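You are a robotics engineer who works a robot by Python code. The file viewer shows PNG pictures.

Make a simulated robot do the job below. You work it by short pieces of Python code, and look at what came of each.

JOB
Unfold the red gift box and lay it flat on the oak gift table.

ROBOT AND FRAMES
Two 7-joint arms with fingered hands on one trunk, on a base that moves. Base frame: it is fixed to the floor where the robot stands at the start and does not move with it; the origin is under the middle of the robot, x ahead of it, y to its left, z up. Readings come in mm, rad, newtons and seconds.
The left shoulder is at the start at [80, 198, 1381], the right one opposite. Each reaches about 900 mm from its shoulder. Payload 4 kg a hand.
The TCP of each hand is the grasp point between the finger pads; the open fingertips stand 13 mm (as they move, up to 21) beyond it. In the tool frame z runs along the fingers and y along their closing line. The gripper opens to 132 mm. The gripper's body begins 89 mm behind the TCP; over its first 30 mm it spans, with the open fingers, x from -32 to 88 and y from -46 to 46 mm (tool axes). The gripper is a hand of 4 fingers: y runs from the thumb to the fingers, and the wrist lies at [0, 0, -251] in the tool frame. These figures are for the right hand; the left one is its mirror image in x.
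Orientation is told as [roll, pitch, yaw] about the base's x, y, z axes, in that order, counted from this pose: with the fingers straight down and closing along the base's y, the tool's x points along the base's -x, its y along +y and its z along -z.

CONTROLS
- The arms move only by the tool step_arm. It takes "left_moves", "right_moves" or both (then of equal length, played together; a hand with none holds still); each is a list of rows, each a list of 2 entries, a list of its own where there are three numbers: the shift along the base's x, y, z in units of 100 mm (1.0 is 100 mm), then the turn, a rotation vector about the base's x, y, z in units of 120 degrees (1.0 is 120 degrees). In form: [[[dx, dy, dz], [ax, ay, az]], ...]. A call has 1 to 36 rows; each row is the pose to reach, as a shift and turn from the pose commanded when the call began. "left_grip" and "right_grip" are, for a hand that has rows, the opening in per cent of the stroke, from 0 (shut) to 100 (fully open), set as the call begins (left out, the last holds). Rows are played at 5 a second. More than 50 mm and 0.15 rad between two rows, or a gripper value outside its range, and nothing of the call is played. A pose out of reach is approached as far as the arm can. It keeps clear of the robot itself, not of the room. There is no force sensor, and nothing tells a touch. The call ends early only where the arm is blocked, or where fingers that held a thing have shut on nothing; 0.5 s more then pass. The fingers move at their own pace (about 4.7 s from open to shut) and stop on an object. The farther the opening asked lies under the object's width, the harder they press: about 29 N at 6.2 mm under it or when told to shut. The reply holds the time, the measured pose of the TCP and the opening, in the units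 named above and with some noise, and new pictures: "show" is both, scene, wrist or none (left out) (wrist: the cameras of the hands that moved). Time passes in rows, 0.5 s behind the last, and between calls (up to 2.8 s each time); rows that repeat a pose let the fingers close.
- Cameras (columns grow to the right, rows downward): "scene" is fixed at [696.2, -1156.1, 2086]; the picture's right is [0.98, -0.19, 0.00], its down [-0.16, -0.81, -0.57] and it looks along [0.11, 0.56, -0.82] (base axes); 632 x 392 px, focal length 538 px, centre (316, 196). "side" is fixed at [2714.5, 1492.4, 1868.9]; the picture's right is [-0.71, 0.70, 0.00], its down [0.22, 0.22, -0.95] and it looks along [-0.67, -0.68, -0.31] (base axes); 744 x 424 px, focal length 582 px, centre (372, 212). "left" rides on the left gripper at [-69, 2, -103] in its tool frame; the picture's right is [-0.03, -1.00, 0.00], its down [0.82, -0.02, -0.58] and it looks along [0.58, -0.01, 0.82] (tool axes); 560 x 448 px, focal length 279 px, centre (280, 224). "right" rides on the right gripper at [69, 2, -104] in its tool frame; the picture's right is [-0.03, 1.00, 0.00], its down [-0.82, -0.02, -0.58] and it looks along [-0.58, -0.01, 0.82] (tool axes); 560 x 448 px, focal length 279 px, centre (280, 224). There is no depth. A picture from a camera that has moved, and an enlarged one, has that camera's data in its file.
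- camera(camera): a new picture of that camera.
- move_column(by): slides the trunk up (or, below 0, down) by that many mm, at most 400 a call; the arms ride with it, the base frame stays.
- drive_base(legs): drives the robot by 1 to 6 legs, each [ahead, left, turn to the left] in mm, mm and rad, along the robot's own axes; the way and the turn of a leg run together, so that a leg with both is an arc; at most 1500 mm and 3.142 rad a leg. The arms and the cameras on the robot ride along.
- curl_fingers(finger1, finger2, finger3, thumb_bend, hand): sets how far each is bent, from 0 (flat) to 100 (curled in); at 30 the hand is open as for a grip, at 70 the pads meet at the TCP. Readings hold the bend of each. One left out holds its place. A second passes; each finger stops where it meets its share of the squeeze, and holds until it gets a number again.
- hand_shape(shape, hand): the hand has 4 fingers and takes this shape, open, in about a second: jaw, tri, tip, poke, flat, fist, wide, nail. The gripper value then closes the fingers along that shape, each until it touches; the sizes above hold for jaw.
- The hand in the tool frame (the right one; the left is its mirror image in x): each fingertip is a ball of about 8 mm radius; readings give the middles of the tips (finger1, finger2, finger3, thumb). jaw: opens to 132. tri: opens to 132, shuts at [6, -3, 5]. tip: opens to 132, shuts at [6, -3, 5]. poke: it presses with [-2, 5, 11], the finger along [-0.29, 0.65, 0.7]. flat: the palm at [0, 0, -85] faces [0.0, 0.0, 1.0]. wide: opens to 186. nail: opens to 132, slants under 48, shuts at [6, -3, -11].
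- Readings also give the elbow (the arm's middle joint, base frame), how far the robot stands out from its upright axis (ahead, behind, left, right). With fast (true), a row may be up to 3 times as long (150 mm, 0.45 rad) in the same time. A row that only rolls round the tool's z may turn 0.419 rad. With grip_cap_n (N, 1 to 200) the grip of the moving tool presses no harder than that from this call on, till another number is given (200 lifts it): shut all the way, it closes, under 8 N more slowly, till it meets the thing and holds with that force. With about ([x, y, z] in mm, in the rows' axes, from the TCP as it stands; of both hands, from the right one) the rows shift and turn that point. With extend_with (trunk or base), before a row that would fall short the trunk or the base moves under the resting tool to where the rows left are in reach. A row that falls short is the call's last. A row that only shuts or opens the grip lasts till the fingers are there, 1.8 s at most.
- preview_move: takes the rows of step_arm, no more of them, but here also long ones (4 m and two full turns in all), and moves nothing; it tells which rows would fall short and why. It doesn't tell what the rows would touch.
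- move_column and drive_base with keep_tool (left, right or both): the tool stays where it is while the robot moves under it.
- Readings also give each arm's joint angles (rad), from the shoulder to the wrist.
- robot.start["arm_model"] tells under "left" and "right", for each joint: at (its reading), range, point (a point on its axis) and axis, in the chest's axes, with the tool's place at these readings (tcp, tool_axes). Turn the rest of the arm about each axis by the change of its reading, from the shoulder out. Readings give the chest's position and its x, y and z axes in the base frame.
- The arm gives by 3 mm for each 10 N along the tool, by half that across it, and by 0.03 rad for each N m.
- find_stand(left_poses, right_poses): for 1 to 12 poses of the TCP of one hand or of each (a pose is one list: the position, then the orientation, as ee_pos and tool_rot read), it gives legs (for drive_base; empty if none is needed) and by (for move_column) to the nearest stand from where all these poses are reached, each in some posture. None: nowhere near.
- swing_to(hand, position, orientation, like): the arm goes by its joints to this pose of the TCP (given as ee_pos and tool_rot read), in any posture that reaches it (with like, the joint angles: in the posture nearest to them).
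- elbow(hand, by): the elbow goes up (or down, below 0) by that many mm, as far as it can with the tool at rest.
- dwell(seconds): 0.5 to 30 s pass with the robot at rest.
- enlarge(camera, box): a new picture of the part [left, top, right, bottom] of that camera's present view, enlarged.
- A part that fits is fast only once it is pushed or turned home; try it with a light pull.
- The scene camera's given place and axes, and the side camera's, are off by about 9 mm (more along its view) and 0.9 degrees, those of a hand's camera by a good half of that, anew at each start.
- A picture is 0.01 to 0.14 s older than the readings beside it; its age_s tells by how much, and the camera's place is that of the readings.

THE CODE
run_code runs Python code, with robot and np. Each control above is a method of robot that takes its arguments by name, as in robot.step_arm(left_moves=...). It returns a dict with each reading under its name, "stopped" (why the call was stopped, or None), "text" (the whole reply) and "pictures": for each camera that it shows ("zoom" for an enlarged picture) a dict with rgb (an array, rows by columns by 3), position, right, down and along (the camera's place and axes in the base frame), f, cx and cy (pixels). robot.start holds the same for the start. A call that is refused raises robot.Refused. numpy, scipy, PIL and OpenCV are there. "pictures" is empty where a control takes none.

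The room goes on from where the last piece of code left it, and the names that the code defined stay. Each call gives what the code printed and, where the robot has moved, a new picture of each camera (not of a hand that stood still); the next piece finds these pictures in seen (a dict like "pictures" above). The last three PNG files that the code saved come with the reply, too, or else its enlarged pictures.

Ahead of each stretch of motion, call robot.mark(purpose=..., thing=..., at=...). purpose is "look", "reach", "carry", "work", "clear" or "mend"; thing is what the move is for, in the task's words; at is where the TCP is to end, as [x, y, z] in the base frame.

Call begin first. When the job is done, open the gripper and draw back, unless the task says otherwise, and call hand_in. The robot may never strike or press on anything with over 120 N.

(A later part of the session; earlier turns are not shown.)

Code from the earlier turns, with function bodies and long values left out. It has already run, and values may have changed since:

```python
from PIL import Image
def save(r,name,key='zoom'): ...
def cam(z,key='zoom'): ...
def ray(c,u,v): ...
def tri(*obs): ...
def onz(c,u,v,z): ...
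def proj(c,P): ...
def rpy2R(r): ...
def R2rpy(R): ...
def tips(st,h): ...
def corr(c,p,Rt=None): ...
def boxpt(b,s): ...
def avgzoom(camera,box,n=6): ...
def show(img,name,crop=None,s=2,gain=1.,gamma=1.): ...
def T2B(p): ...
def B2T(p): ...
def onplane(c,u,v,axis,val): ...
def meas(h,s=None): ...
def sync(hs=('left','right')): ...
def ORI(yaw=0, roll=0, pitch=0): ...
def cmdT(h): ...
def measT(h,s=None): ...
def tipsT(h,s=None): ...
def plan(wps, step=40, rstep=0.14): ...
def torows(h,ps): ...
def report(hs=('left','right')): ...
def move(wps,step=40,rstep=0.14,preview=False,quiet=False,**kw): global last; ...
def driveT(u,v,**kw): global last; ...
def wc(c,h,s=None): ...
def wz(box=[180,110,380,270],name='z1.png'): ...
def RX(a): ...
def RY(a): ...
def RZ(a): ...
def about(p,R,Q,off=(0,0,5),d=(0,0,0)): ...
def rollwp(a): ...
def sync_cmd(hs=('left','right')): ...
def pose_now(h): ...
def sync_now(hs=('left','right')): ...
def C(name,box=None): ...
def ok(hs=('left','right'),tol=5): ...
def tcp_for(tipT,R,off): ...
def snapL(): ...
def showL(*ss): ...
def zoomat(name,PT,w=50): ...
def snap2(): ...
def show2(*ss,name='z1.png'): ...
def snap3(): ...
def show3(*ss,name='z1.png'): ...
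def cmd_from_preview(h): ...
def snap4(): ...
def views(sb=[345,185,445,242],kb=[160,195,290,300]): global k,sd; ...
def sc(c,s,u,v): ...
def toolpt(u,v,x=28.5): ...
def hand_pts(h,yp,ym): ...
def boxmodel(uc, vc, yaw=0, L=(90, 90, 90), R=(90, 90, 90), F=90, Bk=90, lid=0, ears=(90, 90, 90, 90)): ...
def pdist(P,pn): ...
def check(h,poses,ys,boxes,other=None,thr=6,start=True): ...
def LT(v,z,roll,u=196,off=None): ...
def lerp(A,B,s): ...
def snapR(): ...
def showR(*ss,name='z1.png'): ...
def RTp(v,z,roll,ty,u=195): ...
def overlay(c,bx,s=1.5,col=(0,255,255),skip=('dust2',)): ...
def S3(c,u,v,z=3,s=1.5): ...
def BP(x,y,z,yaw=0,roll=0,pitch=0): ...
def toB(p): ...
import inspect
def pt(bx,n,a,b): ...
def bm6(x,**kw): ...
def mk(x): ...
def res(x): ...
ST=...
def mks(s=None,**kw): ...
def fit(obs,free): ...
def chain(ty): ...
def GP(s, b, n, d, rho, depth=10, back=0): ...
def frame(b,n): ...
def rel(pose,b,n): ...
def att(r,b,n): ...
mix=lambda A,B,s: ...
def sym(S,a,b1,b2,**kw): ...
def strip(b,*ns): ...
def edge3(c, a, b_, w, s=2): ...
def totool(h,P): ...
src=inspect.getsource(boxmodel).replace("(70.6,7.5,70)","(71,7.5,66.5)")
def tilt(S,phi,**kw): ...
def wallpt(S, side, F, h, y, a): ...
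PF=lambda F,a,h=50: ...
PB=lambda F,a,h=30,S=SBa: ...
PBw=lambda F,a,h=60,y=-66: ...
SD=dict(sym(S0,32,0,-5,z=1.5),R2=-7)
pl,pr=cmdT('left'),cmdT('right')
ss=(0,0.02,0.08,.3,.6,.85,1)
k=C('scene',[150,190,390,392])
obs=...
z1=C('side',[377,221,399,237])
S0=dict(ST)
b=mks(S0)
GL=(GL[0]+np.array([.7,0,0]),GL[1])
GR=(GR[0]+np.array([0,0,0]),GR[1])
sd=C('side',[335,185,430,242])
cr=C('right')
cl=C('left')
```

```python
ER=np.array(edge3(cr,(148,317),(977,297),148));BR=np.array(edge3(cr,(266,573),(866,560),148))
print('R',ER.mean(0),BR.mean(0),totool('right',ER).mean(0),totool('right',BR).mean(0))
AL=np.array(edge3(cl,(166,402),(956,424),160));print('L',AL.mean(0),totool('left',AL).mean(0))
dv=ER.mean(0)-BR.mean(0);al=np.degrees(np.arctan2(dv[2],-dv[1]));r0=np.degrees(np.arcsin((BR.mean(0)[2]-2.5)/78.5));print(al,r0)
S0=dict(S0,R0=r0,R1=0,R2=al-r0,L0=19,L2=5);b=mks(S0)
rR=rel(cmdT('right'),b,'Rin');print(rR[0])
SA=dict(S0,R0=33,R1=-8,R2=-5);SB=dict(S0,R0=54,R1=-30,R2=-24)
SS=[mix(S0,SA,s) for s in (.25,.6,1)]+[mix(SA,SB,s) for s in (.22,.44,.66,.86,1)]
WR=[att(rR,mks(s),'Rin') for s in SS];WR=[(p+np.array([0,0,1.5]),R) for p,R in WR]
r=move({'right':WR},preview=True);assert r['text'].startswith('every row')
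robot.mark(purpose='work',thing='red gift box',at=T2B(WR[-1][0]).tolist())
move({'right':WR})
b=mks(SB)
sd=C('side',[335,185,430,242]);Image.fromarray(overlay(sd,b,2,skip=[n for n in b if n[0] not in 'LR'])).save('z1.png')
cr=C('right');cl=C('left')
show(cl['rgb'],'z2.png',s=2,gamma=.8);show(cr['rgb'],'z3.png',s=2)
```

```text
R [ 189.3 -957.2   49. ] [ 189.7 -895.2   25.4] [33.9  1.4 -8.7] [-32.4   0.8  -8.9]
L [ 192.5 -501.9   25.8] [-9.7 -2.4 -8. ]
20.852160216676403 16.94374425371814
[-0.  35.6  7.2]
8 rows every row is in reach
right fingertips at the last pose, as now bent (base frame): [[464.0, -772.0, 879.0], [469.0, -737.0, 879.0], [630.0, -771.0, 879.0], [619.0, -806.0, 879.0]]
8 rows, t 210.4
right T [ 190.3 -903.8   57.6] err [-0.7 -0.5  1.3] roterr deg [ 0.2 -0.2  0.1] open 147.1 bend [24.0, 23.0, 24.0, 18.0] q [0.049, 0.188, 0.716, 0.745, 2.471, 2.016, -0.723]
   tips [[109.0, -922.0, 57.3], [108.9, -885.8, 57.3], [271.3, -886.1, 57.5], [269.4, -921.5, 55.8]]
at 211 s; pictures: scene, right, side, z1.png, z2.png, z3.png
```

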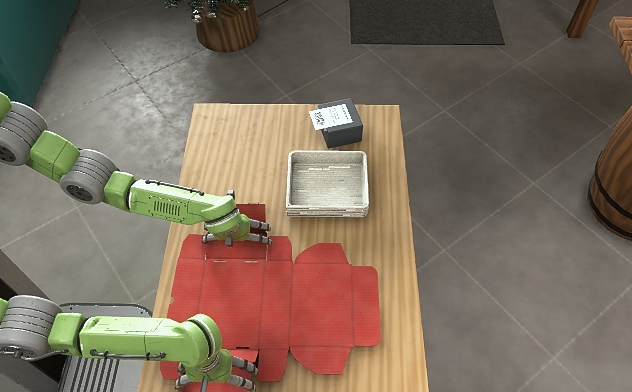

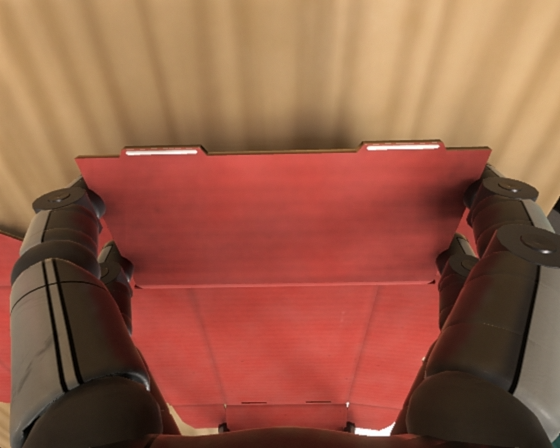

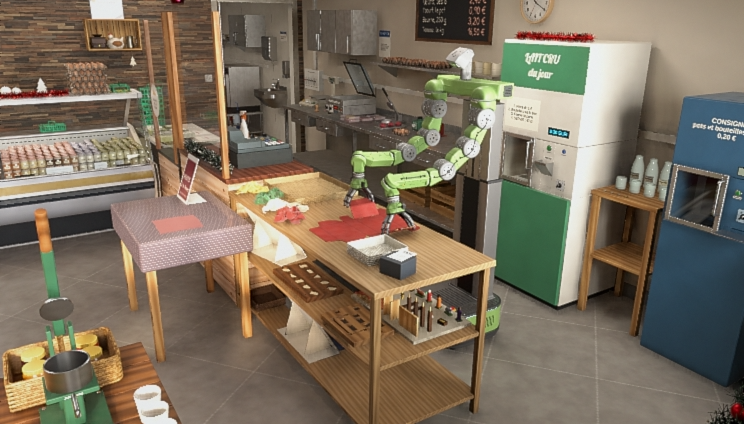

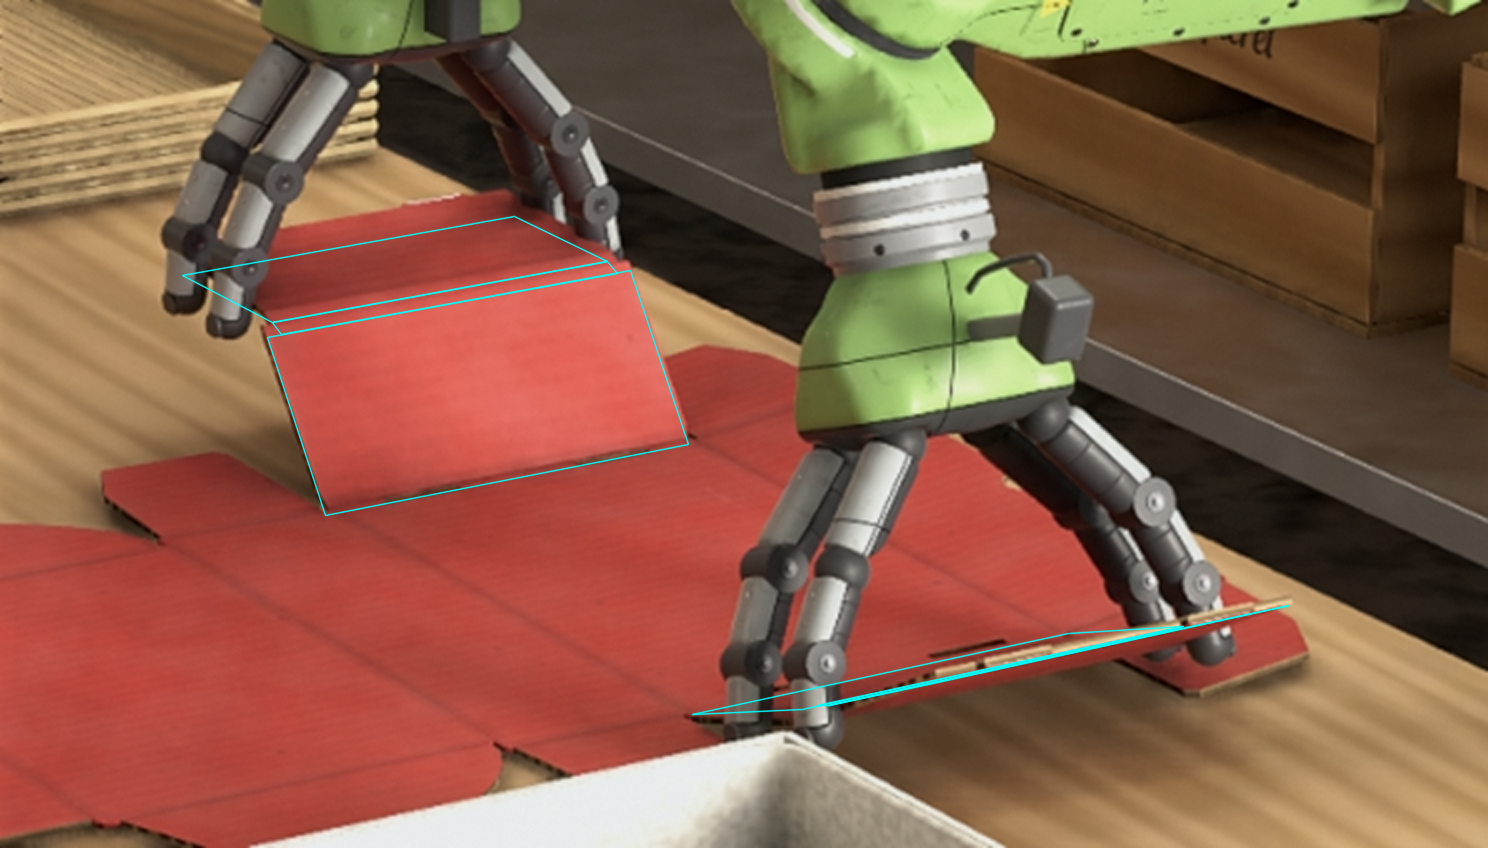

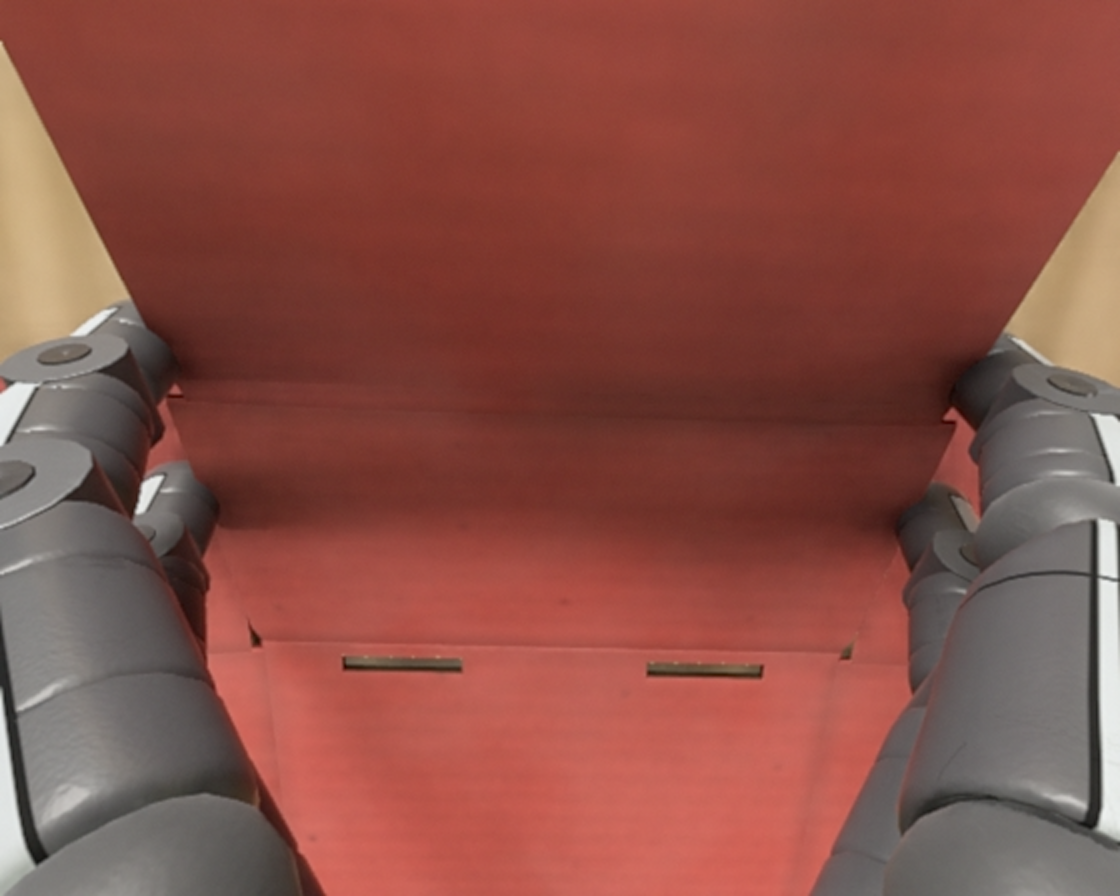

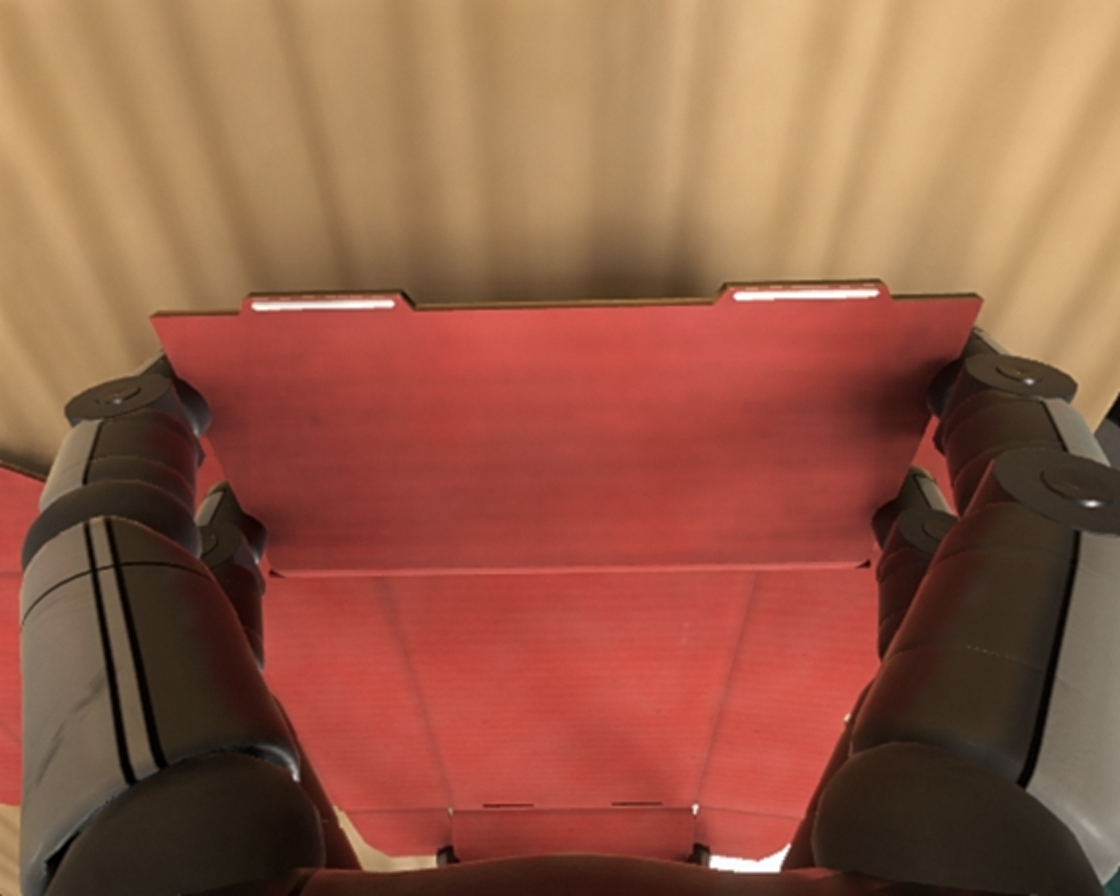

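```python
SD=dict(S0,R0=31,R1=-2,R2=0)
WR=[att(rR,mks(mix(SB,SD,s)),'Rin') for s in (.2,.5,.8,1)]
robot.mark(purpose='work',thing='red gift box',at=T2B(WR[-1][0]).tolist())
move({'right':WR});ok()
b=mks(SD);rL=rel(cmdT('left'),b,'Lout');print(rL[0])
def lift(S,s,tau,al,piv=185):
    # side s (+1 left) raised by tilting tau about the far ears' tips; al = its outer wall's angle to the table
    t=np.radians(tau);q=dict(S,rx=s*tau,z=piv*np.sin(t),v=S['v']-s*piv*(1-np.cos(t)));q['L0' if s>0 else 'R0']=al-tau;return q
path=[(0,19),(0,19),(0.5,19),(2,17),(4.5,12),(7.5,5),(10.5,-2),(13,-8),(14.5,-12),(15,-14)]
SS=[lift(SD,1,*p) for p in path];WL=[att(rL,mks(s),'Lout') for s in SS]
PR=GP(-1,b,'Rout',66,25,depth=11,back=8);pr=cmdT('right')
WR=[lerp(pr,PR,s) for s in (0,.02,.06,.15,.3,.48,.66,.82,.94,1)]
check('right',WR[3:],(102,102),[mks(s) for s in SS[4:]],thr=6,start=False)
check('left',WL,(86,86),[strip(mks(s),'Lin','Lout','Lstrip','earFL','earBL') for s in SS],thr=6,other=('right',PR,(102,102)))
r=move({'left':WL,'right':WR},preview=True);assert r['text'].startswith('every row')
robot.mark(purpose='work',thing='red gift box',at=T2B(WL[-1][0]).tolist())
move({'left':WL,'right':WR},right_grip=100)
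b=mks(SS[-1])
sd=C('side',[300,170,430,250]);show(sd['rgb'],'z1.png',s=2)
k=C('scene',[150,190,390,392]);show(k['rgb'],'z2.png',s=2)
cl=C('left');show(cl['rgb'],'z3.png',s=2,gamma=.8)
```

```text
6 rows, t 212.9
right T [ 190.4 -922.3   52.8] err [-0.6 -1.1  0.1] roterr deg [ 0.3 -0.1  0. ] open 146.5 bend [24.0, 22.0, 24.0, 18.0] q [-0.161, 0.246, 0.639, 0.649, 2.0, 1.969, -0.485]
   tips [[109.1, -938.2, 61.3], [107.6, -905.5, 43.9], [271.5, -907.0, 44.2], [268.5, -939.4, 59.6]]
[ 0.7 66.1 -7.7]
 seg 0 [ 191. -908.   47.] 
 seg 1 [ 191. -900.   43.] 
 seg 2 [ 191. -892.   40.] 
 seg 3 [ 191. -885.   36.] 
 seg 4 [ 191. -880.   34.] 
 seg 5 [ 191. -877.   33.] 
 seg 0 [ 192. -508.   16.] Mtip-table 2, Ptip-table 2
 seg 1 [ 192. -508.   16.] Mtip-table 2, Ptip-table 2
 seg 2 [ 192. -508.   18.] Mtip-table 5, Ptip-table 5
 seg 3 [ 192. -508.   24.] 
 seg 4 [ 192. -508.   32.] 
 seg 5 [ 192. -509.   40.] 
 seg 6 [ 192. -513.   48.] 
 seg 7 [ 192. -517.   54.] 
 seg 8 [ 192. -520.   57.] 
 seg 9 [ 192. -522.   58.] 
10 rows every row is in reach
left fingertips at the last pose, as now bent (base frame): [[552.0, -364.0, 877.0], [540.0, -397.0, 887.0], [708.0, -433.0, 887.0], [711.0, -398.0, 876.0]]
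right fingertips at the last pose, as now bent (base frame): [[469.0, -745.0, 864.0], [474.0, -712.0, 849.0], [634.0, -747.0, 848.0], [624.0, -779.0, 862.0]]
10 rows, t 216.5
left T [ 191.6 -519.8   56.5] err [-0.1  1.9 -1.3] roterr deg [ 0.1  0.3 -0.2] open 152.8 bend [23.0, 19.0, 20.0, 13.0] q [0.042, 0.33, 0.339, 1.051, 2.628, 2.138, -0.749]
   tips [[109.7, -502.2, 52.9], [105.5, -536.8, 62.4], [277.0, -536.3, 62.0], [272.9, -502.7, 52.6]]
right T [ 189.  -878.6   32.2] err [-2.  -1.7 -0.6] roterr deg [0.1 0.1 0. ] open 183.9 bend [2.0, 1.0, 3.0, 0.0] q [-0.216, 0.302, 0.564, 0.63, 2.087, 1.939, -0.405]
   tips [[87.1, -888.4, 51.7], [86.8, -856.3, 36.2], [289.6, -857.6, 35.7], [288.6, -889.3, 51.8]]
at 217 s; pictures: scene, right, left, side, z1.png, z2.png, z3.png
```

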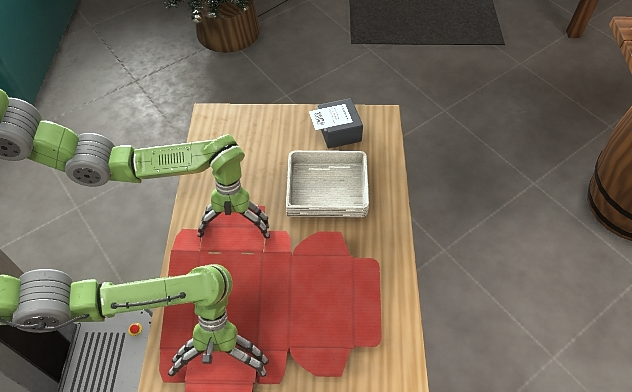

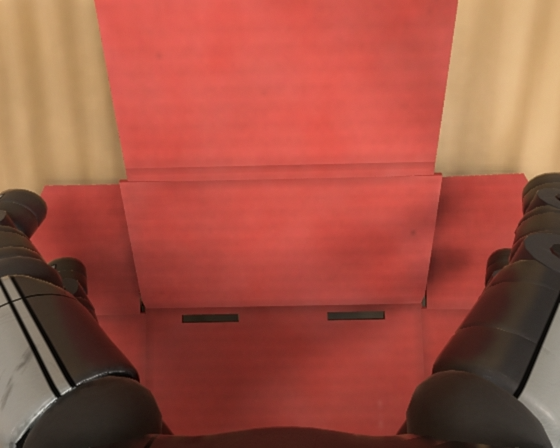

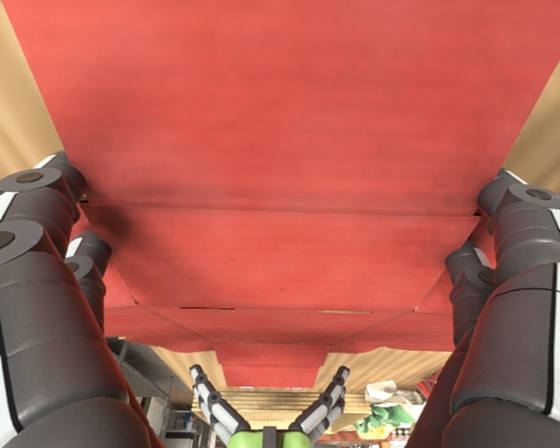

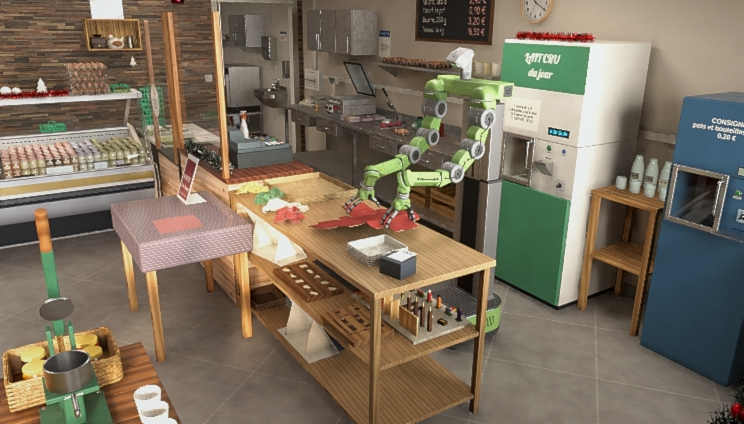

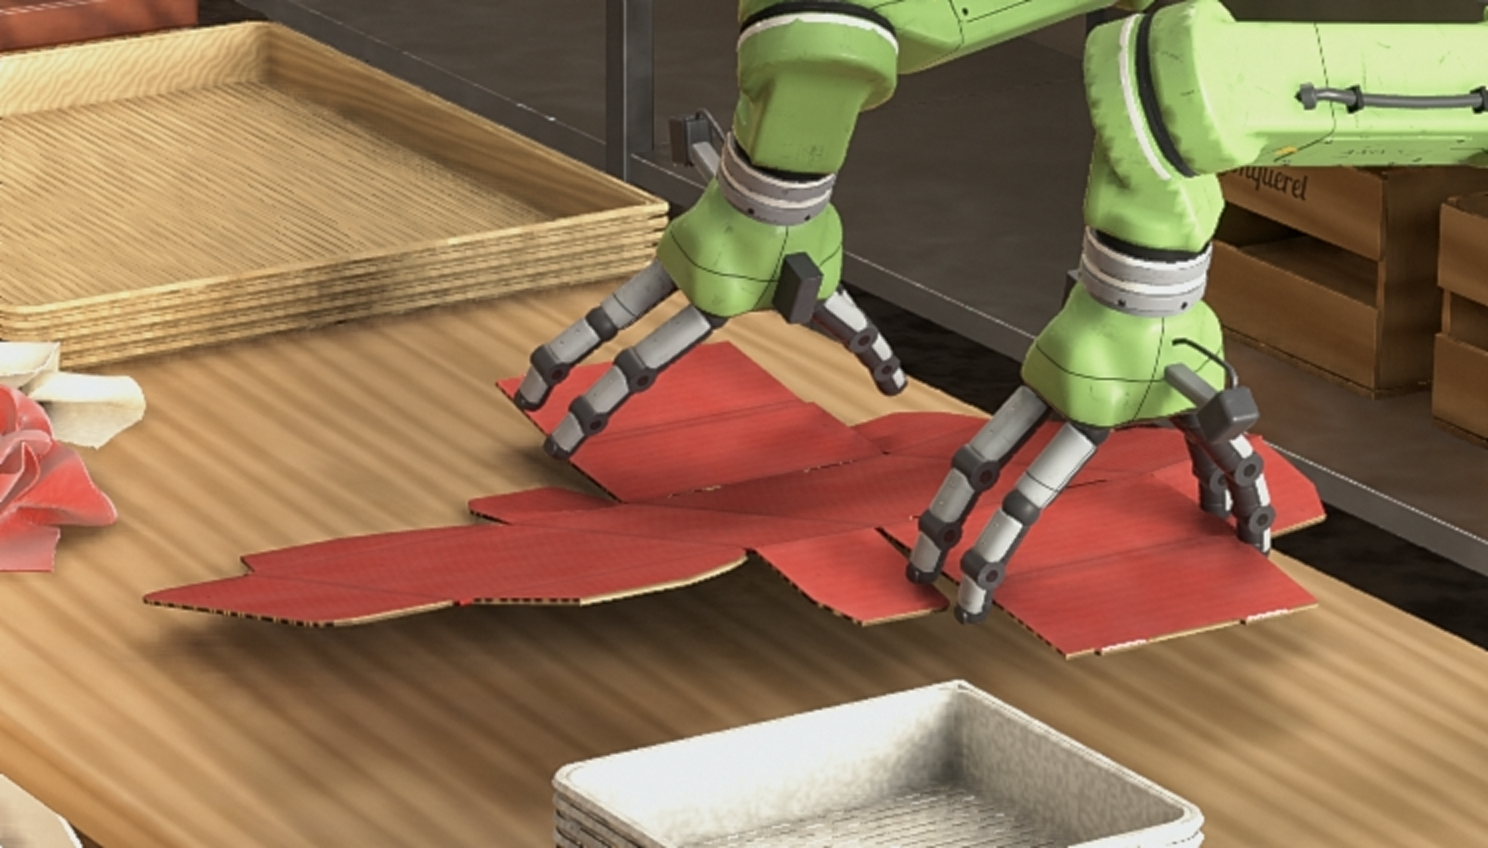

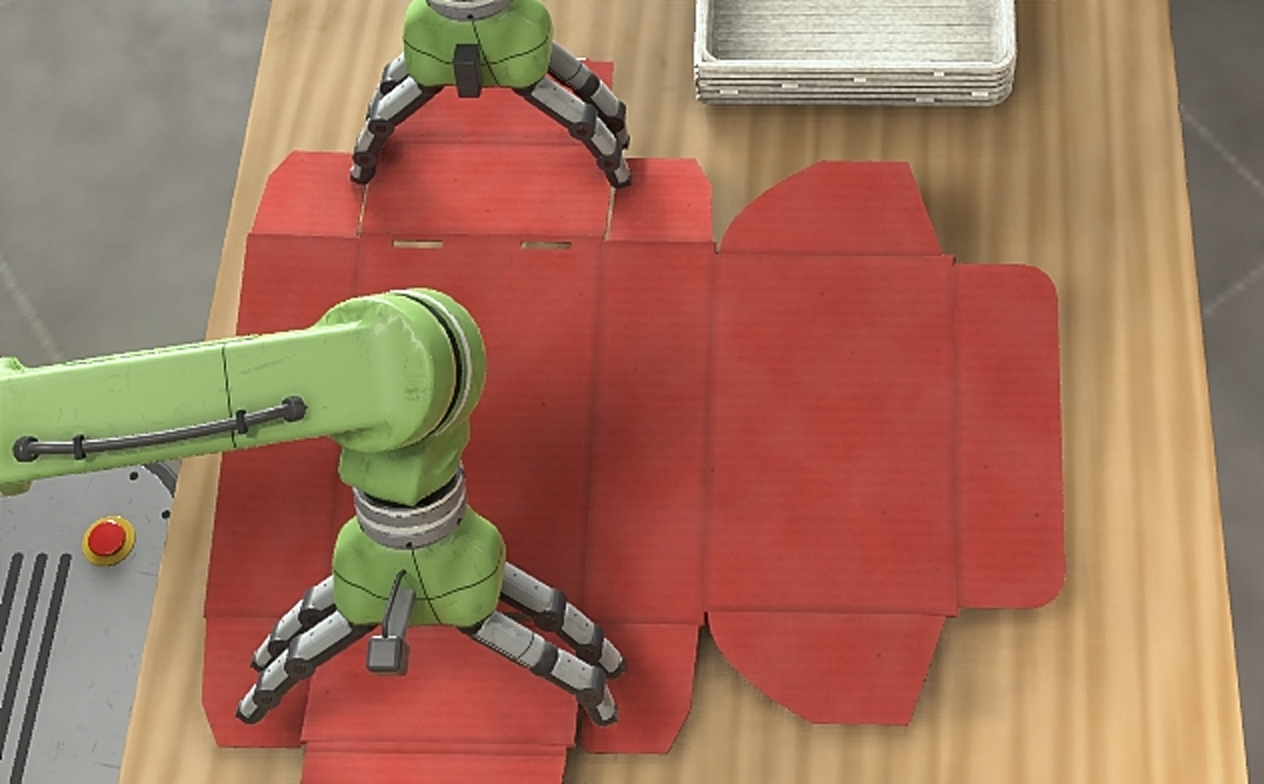

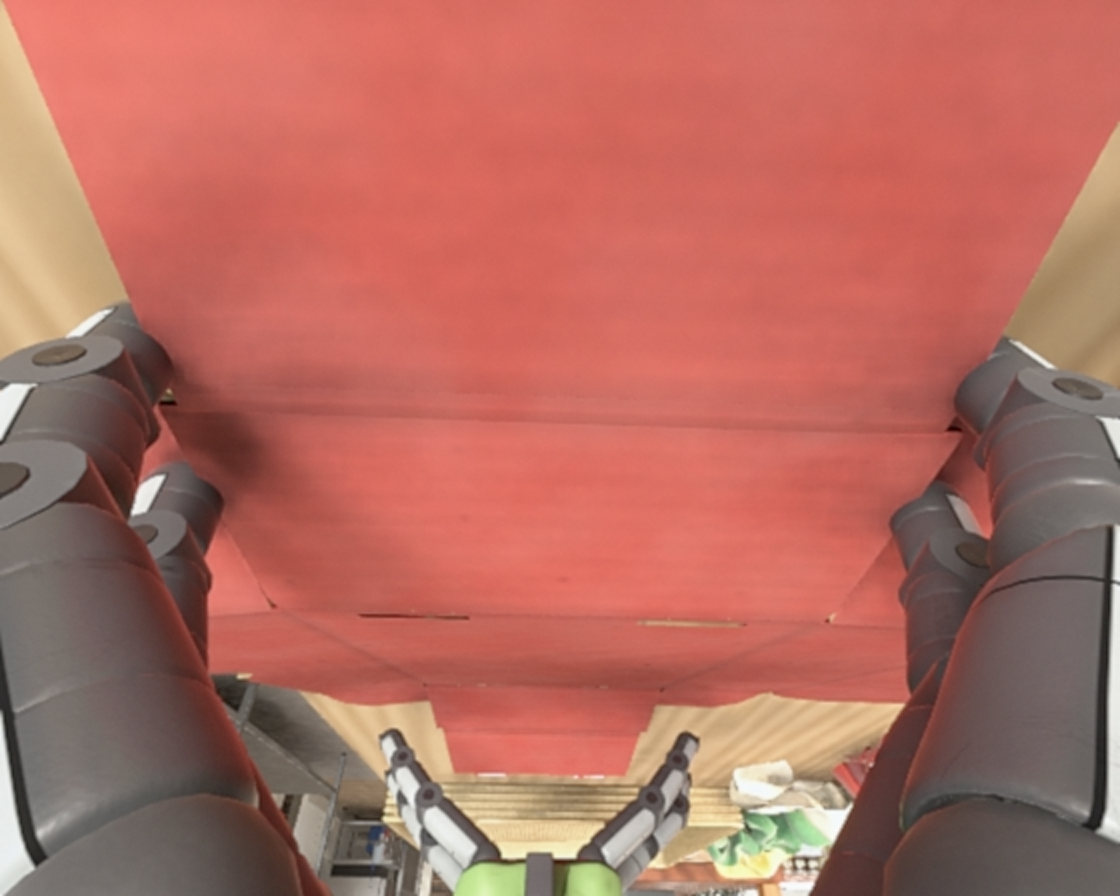

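```python
ST.update(SS[-1]);ST.update(L0=-20,L1=0,L2=-5,R1=0,R2=0,eFL=-30,eBL=-30,eFR=5,eBR=5)
obs=[(k,2,'base',1,1,606,238),(k,2,'base',0,1,361,234),(k,2,'base',1,0,587,627),(k,2,'Lin',1,1,612,63),(k,2,'Rout',1,1,574,747),(k,2,'Rout',0,1,295,742),(k,2,'F',1,1,248,233),(k,2,'F',0,1,204,618),(k,2,'B',1,1,714,242),(k,2,'B',0,1,703,627),(k,2,'earFL',.8,1,295,152),(k,2,'earBL',.8,1,695,159),(k,2,'earFR',.8,1,216,746),(k,2,'earBR',.8,1,669,754),
(sd,2,'base',1,0,621,499),(sd,2,'base',0,0,881,452),(sd,2,'Rout',0,1,815,402),(sd,2,'Rin',0,1,729,342),(sd,2,'Rin',1,1,497,384),(sd,2,'base',1,1,881,528),(sd,2,'base',0,1,1142,474),(sd,2,'Lin',1,1,1068,656),(sd,2,'Lin',0,1,1317,604),(sd,2,'B',1,1,752,551),(sd,2,'earBL',.8,1,863,623),(sd,2,'earFL',.8,1,1325,516),(sd,2,'F',1,1,1260,435),(sd,2,'earBR',.8,1,470,501),(sd,2,'Lout',1,1,950,579)]
fit(obs,['u','v','yaw','z','rx','ry','L0','L2','R0','R2','F','Bk','eFL','eBL','eFR','eBR'])
AL=np.array(edge3(cl,(157,405),(962,431),160));CL=np.array(edge3(cl,(274,606),(830,620),157));d_=AL.mean(0)-CL.mean(0);print(AL.mean(0),CL.mean(0),np.degrees(np.arctan2(d_[2],d_[1])))
```

```text
{'u': 190.9, 'v': -705.3, 'yaw': -0.1, 'z': 40.3, 'rx': 12.8, 'ry': 0.1, 'L0': -16.9, 'L2': -8.7, 'R0': 17.6, 'R2': 8.3, 'F': 6.1, 'Bk': 0.6, 'eFL': -25.1, 'eBL': -24.9, 'eFR': 3.7, 'eBR': 2.4} max 6.3 at ('Lin', 1, 1, 612, 63) std 2.1
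[ 191.2 -507.8   65. ] [ 190.3 -577.7   73. ] -6.49773491609087
at 217 s; pictures: none, as the robot has not moved
```

```python
path=[(14,-12),(11.5,-7),(8,-2),(5,3),(3,6),(2.2,7)]
SS=[lift(SD,1,*p) for p in path];WL=[att(rL,mks(s),'Lout') for s in SS]
check('left',WL,(86,86),[strip(mks(s),'Lin','Lout','Lstrip','earFL','earBL') for s in SS],thr=8)
robot.mark(purpose='carry',thing='red gift box',at=T2B(WL[-1][0]).tolist())
move({'left':WL});ok()
pl=cmdT('left');UP=(pl[0]+np.array([-5,15,100]),ORI(90,0))
robot.mark(purpose='clear',thing='red gift box',at=T2B(UP[0]).tolist())
move({'left':[lerp(pl,UP,s) for s in (0,0,0.01,.06,.22,.5,.8,1)]},left_grip=100);ok()
b=mks(SD,L0=0,L2=0,R0=18,R1=0,R2=8)
sd=C('side',[335,185,430,242]);show(sd['rgb'],'z1.png',s=2)
k=C('scene',[150,190,390,392]);show(k['rgb'],'z2.png',s=2)
cr=C('right');show(cr['rgb'],'z3.png',s=2)
```

```text
seg 0 [ 192. -520.   55.] 
 seg 1 [ 192. -515.   47.] 
 seg 2 [ 192. -511.   34.] 
 seg 3 [ 192. -508.   24.] 
 seg 4 [ 192. -507.   17.] Mtip-table 7, Ptip-table 7
 seg 5 [ 192. -507.   14.] Mtip-table 4, Ptip-table 4
6 rows, t 218.1
left T [ 192.2 -506.3   12.9] err [ 0.5  0.5 -0.9] roterr deg [-0.3  0.3  0. ] open 152.6 bend [23.0, 19.0, 20.0, 14.0] q [-0.11, 0.384, 0.251, 0.951, 2.365, 1.958, -0.532]
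   tips [[110.2, -488.7, 15.7], [106.1, -524.5, 12.4], [277.6, -523.6, 12.2], [273.4, -488.7, 15.3]]
8 rows, t 221.3
left T [ 185.1 -492.1  110.5] err [-1.6 -0.3 -3.3] roterr deg [ 0.   0.2 -0.2] open 185.6 bend [2.0, 3.0, 1.0, 0.0] q [-0.016, 0.244, 0.539, 1.093, 2.236, 2.393, -0.892]
   tips [[83.2, -473.5, 123.5], [83.7, -509.7, 122.5], [287.6, -509.8, 123.0], [286.6, -473.0, 124.1]]
at 221 s; pictures: scene, left, side, z1.png, z2.png, z3.png
```

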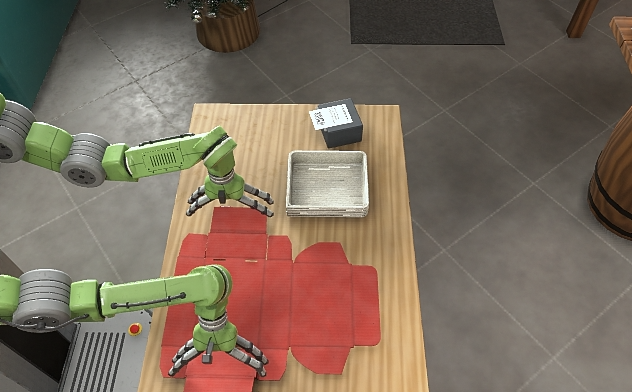

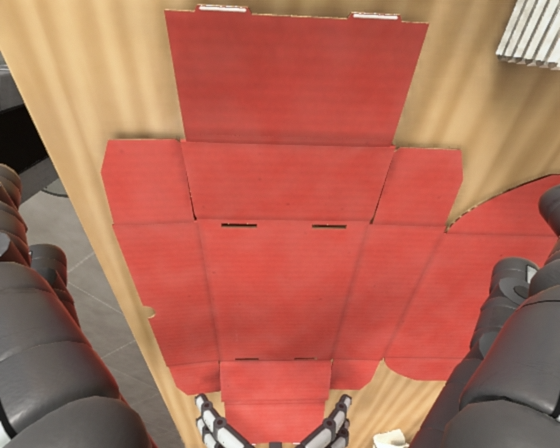

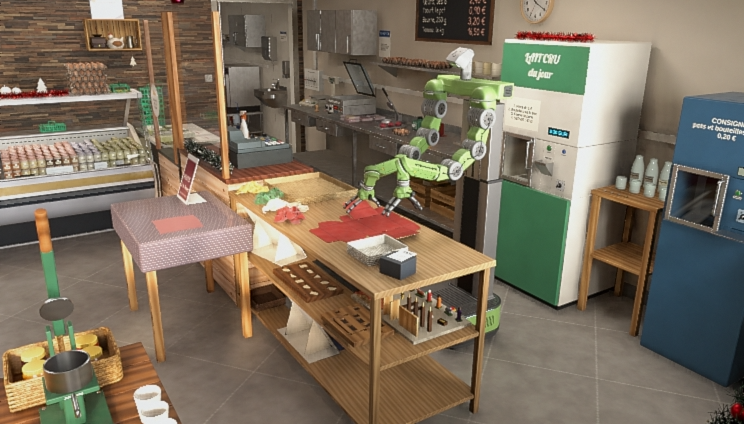

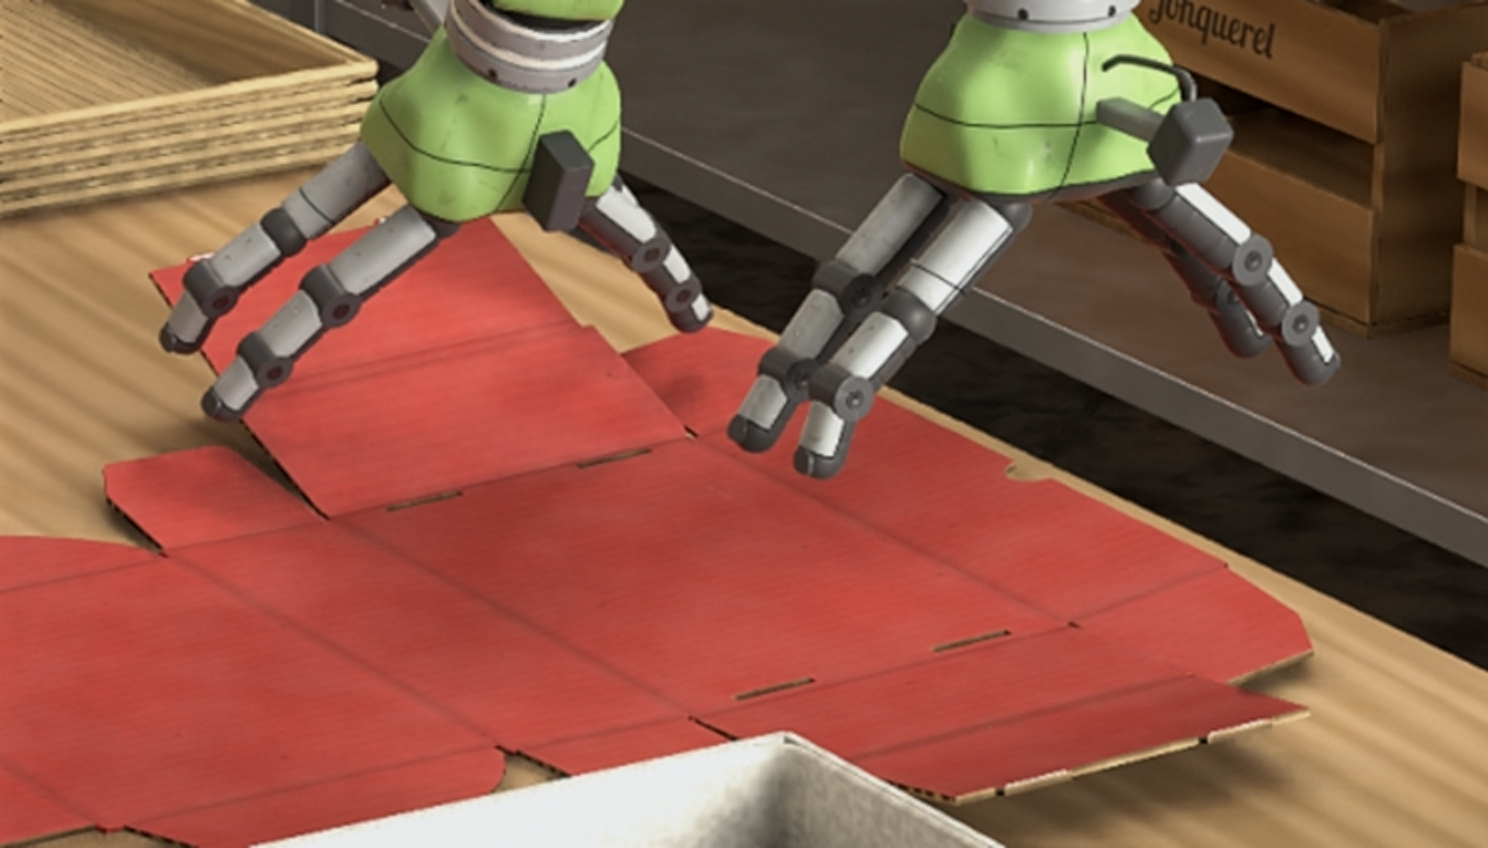

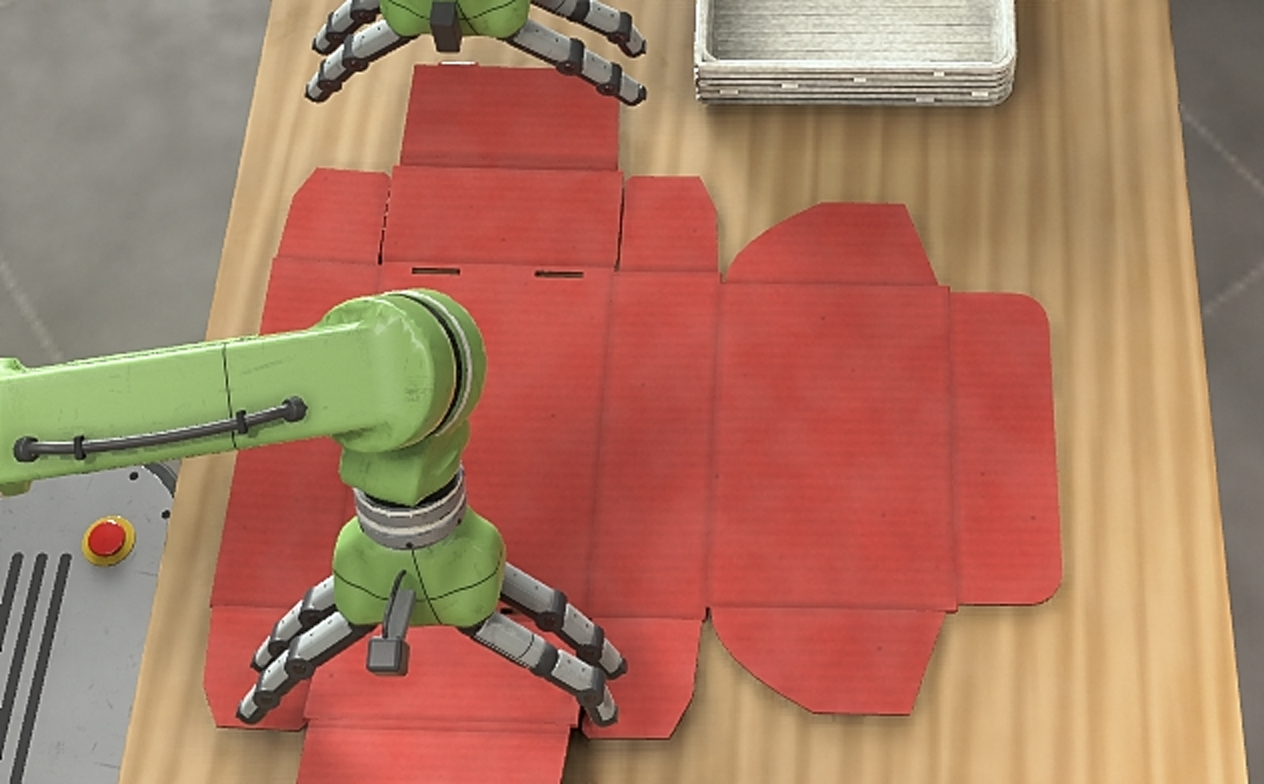

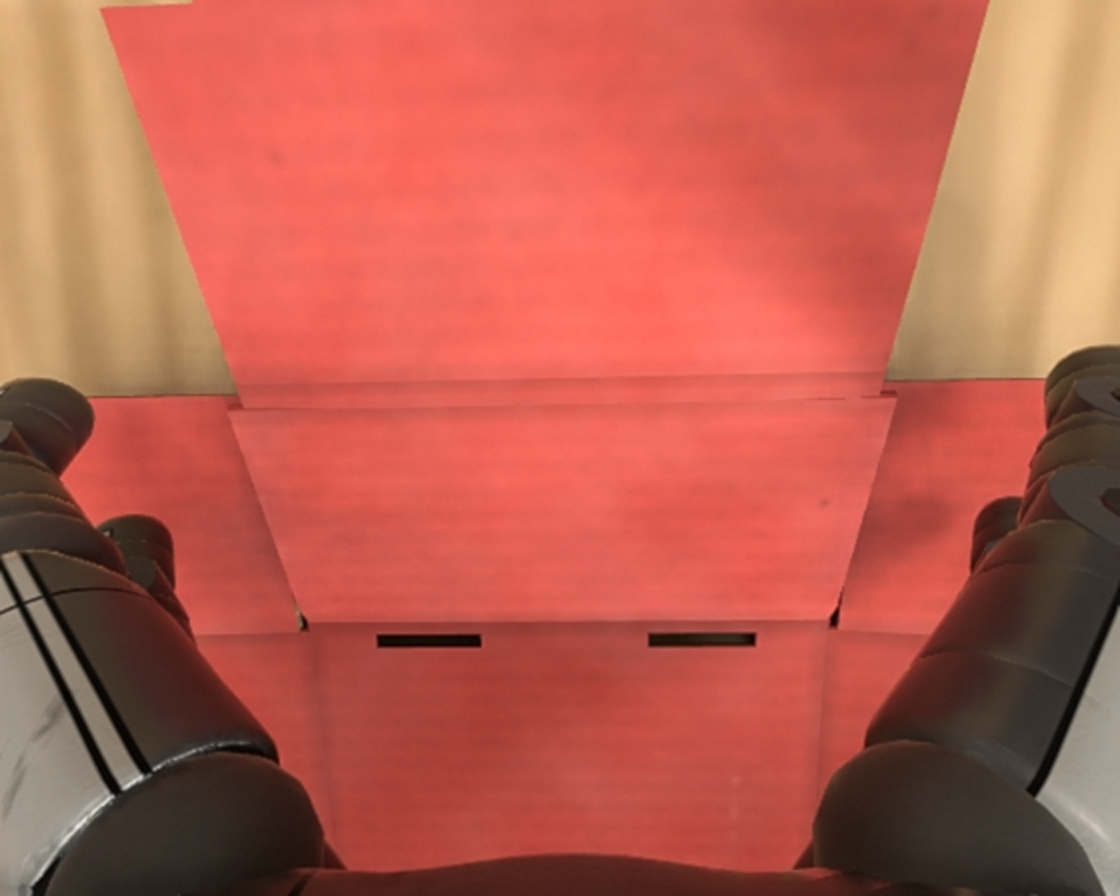

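```python
cl=C('left');show(cl['rgb'],'z1.png',s=2)
ST.update(v=-694,z=0,rx=0,ry=0,L0=0,L2=8,eFL=0,eBL=0)
obs=[(k,2,'base',1,1,616,267),(k,2,'base',0,1,382,263),(k,2,'Lin',0,1,414,66),(k,2,'Lout',0,1,394,166),(k,2,'Lout',1,1,622,171),(k,2,'Rout',1,1,576,726),(k,2,'Rout',0,1,303,718),(k,2,'F',1,1,273,258),(k,2,'F',0,1,210,606),(k,2,'B',1,1,720,272),(k,2,'B',0,1,705,620),(k,2,'earFL',.8,1,316,168),(k,2,'earBL',.8,1,699,177),(k,2,'earFR',.8,1,217,726),(k,2,'earBR',.8,1,670,738),
(sd,2,'base',1,0,328,517),(sd,2,'base',0,0,690,434),(sd,2,'Rout',0,1,594,325),(sd,2,'Rin',1,1,149,273),(sd,2,'base',1,1,696,718),(sd,2,'base',0,1,1074,625),(sd,2,'Lin',1,1,955,800),(sd,2,'Lin',0,1,1308,711),(sd,2,'B',1,1,514,751),(sd,2,'earFL',.8,1,1312,652),(sd,2,'F',1,1,1227,565),(sd,2,'earBR',.8,1,106,465),(sd,2,'B',0,1,163,553),(sd,2,'Lout',0,1,1196,675),
(cr,2,'Rout',1,1,228,412),(cr,2,'Rout',0,1,896,398),(cr,2,'Rin',1,1,101,10),
(cl,1,'Lin',0,1,165,11),(cl,1,'Lin',1,1,429,24),(cl,1,'Lout',0,1,180,140.5),(cl,1,'Lout',1,1,395,146.5),(cl,1,'F',1,1,112,224),(cl,1,'earFL',.8,1,108,140)]
fit(obs,['u','v','yaw','z','rx','ry','L0','L2','R0','R2','F','Bk','eFL','eBL','eFR','eBR'])
b=mks();print({n:round(max(pt(b,n,i,j)[2] for i in (0,1) for j in (0,1))+1.5,1) for n in b})
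AR=np.array(edge3(cr,(228,412),(896,398),160));print(AR,pt(b,'Rout',.5,1))
```

```text
{'u': 190.7, 'v': -692.7, 'yaw': -0.3, 'z': 3.2, 'rx': -0.3, 'ry': 1.5, 'L0': 3.7, 'L2': 5.3, 'R0': 14.8, 'R2': 11.0, 'F': 4.5, 'Bk': -0.2, 'eFL': -2.6, 'eBL': 4.6, 'eFR': -5.5, 'eBR': 6.3} max 13.0 at ('Lin', 0, 1, 165, 11) std 3.1
{'base': np.float64(8.9), 'Lout': np.float64(11.9), 'Lstrip': np.float64(12.1), 'Lin': np.float64(22.2), 'Rout': np.float64(27.4), 'Rstrip': np.float64(29.2), 'Rin': np.float64(58.5), 'F': np.float64(16.4), 'earFL': np.float64(14.7), 'earFR': np.float64(16.0), 'B': np.float64(4.8), 'earBL': np.float64(8.8), 'earBR': np.float64(13.0), 'lid': np.float64(2.6), 'dust': np.float64(1.9), 'dust2': np.float64(2.5)}
[[ 268.5 -885.8   23.2]
 [ 108.5 -885.6   23.2]] [ 190.2 -884.2   23.8]
at 221 s; pictures: z1.png
```

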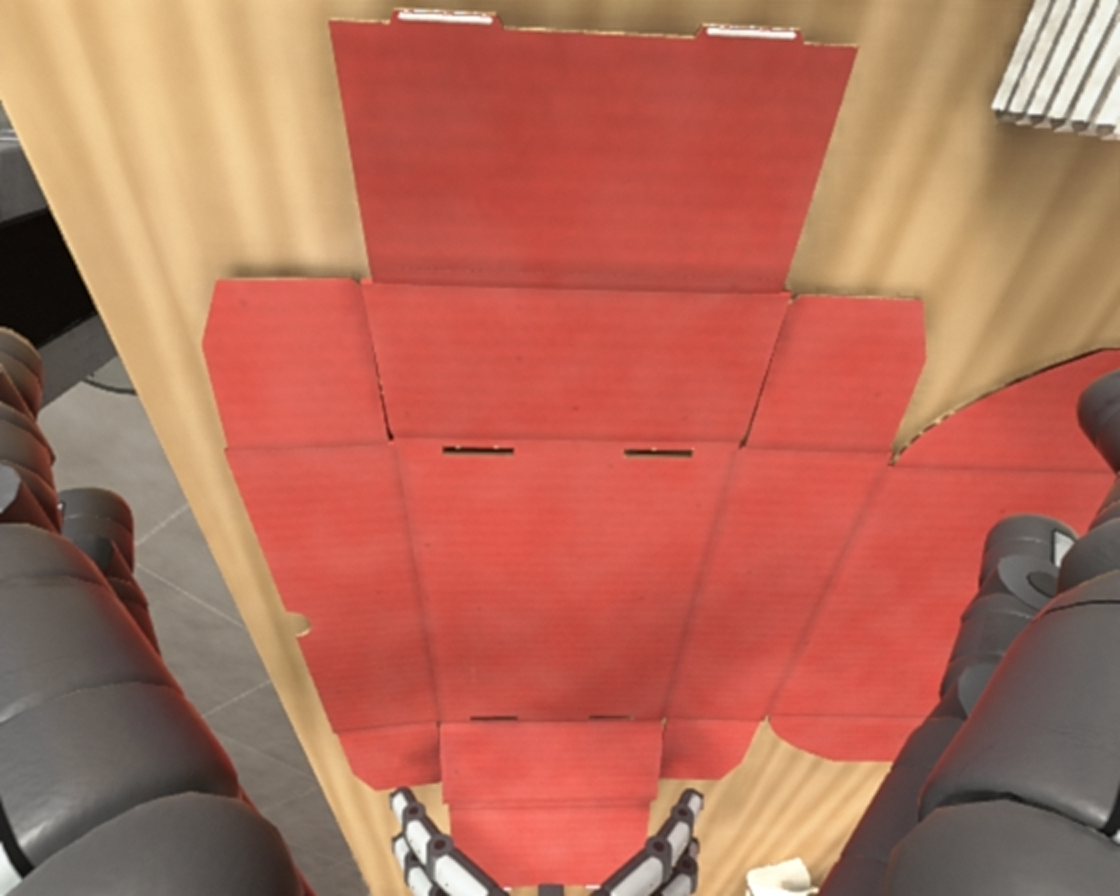

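```python
for nm,a,c in (('base BL',(616,267),(696,718)),('base FL',(382,263),(1074,625)),('Lin front',(414,66),(1308,709)),('Lout front',(394,166),(1196,675)),('F left',(273,258),(1227,565)),('earFL',(316,168),(1312,650)),('B left',(720,272),(514,749)),('B right',(705,620),(163,552)),('earBR',(670,738),(106,465)),('Rout front',(303,718),(594,325)),('lid corner',(949,287),(110,829))):
    x,e=tri(sc(k,2,*a),sc(sd,2,*c));print(nm,B2T(x),e)
```

```text
base BL [ 271.4 -570.6    0.8] [0.3, 0.3]
base FL [ 111.4 -570.7    4.9] [1.0, 1.0]
Lin front [ 119.4 -421.9   22.5] [0.5, 0.5]
Lout front [ 111.7 -496.9    9.5] [0.3, 0.3]
F left [  40.5 -573.6   14.4] [0.4, 0.4]
earFL [  58.  -499.2    8.5] [0.9, 0.9]
B left [ 342.9 -574.6    2.1] [0.0, 0.0]
B right [ 342.3 -815.2    1.3] [0.0, 0.0]
earBR [ 324.6 -889.2   10.1] [0.5, 0.5]
Rout front [ 110.8 -885.9   30.5] [0.0, 0.0]
lid corner [ 497.7 -583.3    0.7] [0.9, 0.9]
at 221 s; pictures: none, as the robot has not moved
```

```python
src=inspect.getsource(boxmodel) if False else src
import re
src2=re.sub(r"\(71,7\.5,66\.5\)","(73,8.5,67)",src) if "(71,7.5,66.5)" in src else None
assert src2;exec(src2);src=src2
S0=dict(ST,u=190.3,v=-693.5,yaw=-0.2,z=1.5,rx=0,ry=0,L0=3.5,L1=0,L2=6,R0=18,R1=0,R2=2,lid=0,Bk=0);b=mks(S0)
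GR=GP(-1,b,'Rout',73,18,depth=13);print(GR[0])
check('right',[GR],(102,102),b,thr=9);check('right',[GR,GR],(86,86),strip(b,'Rin','Rout','Rstrip'),thr=9,start=False)
robot.mark(purpose='reach',thing='red gift box',at=T2B(GR[0]).tolist())
move({'right':[GR]},step=10);ok()
move({'right':[GR]*5},right_grip=65,grip_cap_n=22);ok()
sd=C('side',[335,185,385,220]);show(sd['rgb'],'z1.png',s=1.7)
cr=C('right');show(cr['rgb'],'z3.png',s=2)
```

```text
[ 189.6 -889.9   13.2]
 seg 0 [ 190. -890.   13.] Mdist-Rout 8, Mdist-earBR 4, Mtip-earBR 0, Pdist-Rout 8
 seg 0 [ 190. -890.   13.] Mdist-earBR -6, Mdist-table 5, Mtip-earBR -8, Mtip-table 0, Pdist-earFR 5, Pdist-table 5, Ptip-earFR 1, Ptip-table 0
3 rows, t 222.3
right T [ 188.3 -891.1   12.6] err [-1.3 -1.2 -0.6] roterr deg [0.1 0.2 0.2] open 183.9 bend [2.0, 1.0, 3.0, 0.0] q [-0.136, 0.286, 0.539, 0.665, 2.241, 1.861, -0.438]
   tips [[86.5, -903.1, 30.9], [86.2, -869.4, 19.4], [289.0, -870.9, 18.5], [288.0, -904.3, 30.7]]
5 rows, t 224.3
right T [ 189.2 -891.2   14.5] err [-0.5 -1.2  1.3] roterr deg [0.1 0.1 0.2] open 152.5 bend [23.0, 19.0, 19.0, 17.0] q [-0.134, 0.284, 0.541, 0.667, 2.241, 1.861, -0.442]
   tips [[107.1, -907.5, 20.2], [103.4, -874.1, 10.2], [274.9, -872.7, 11.1], [270.5, -908.8, 19.4]]
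at 224 s; pictures: scene, right, side, z1.png, z3.png
```

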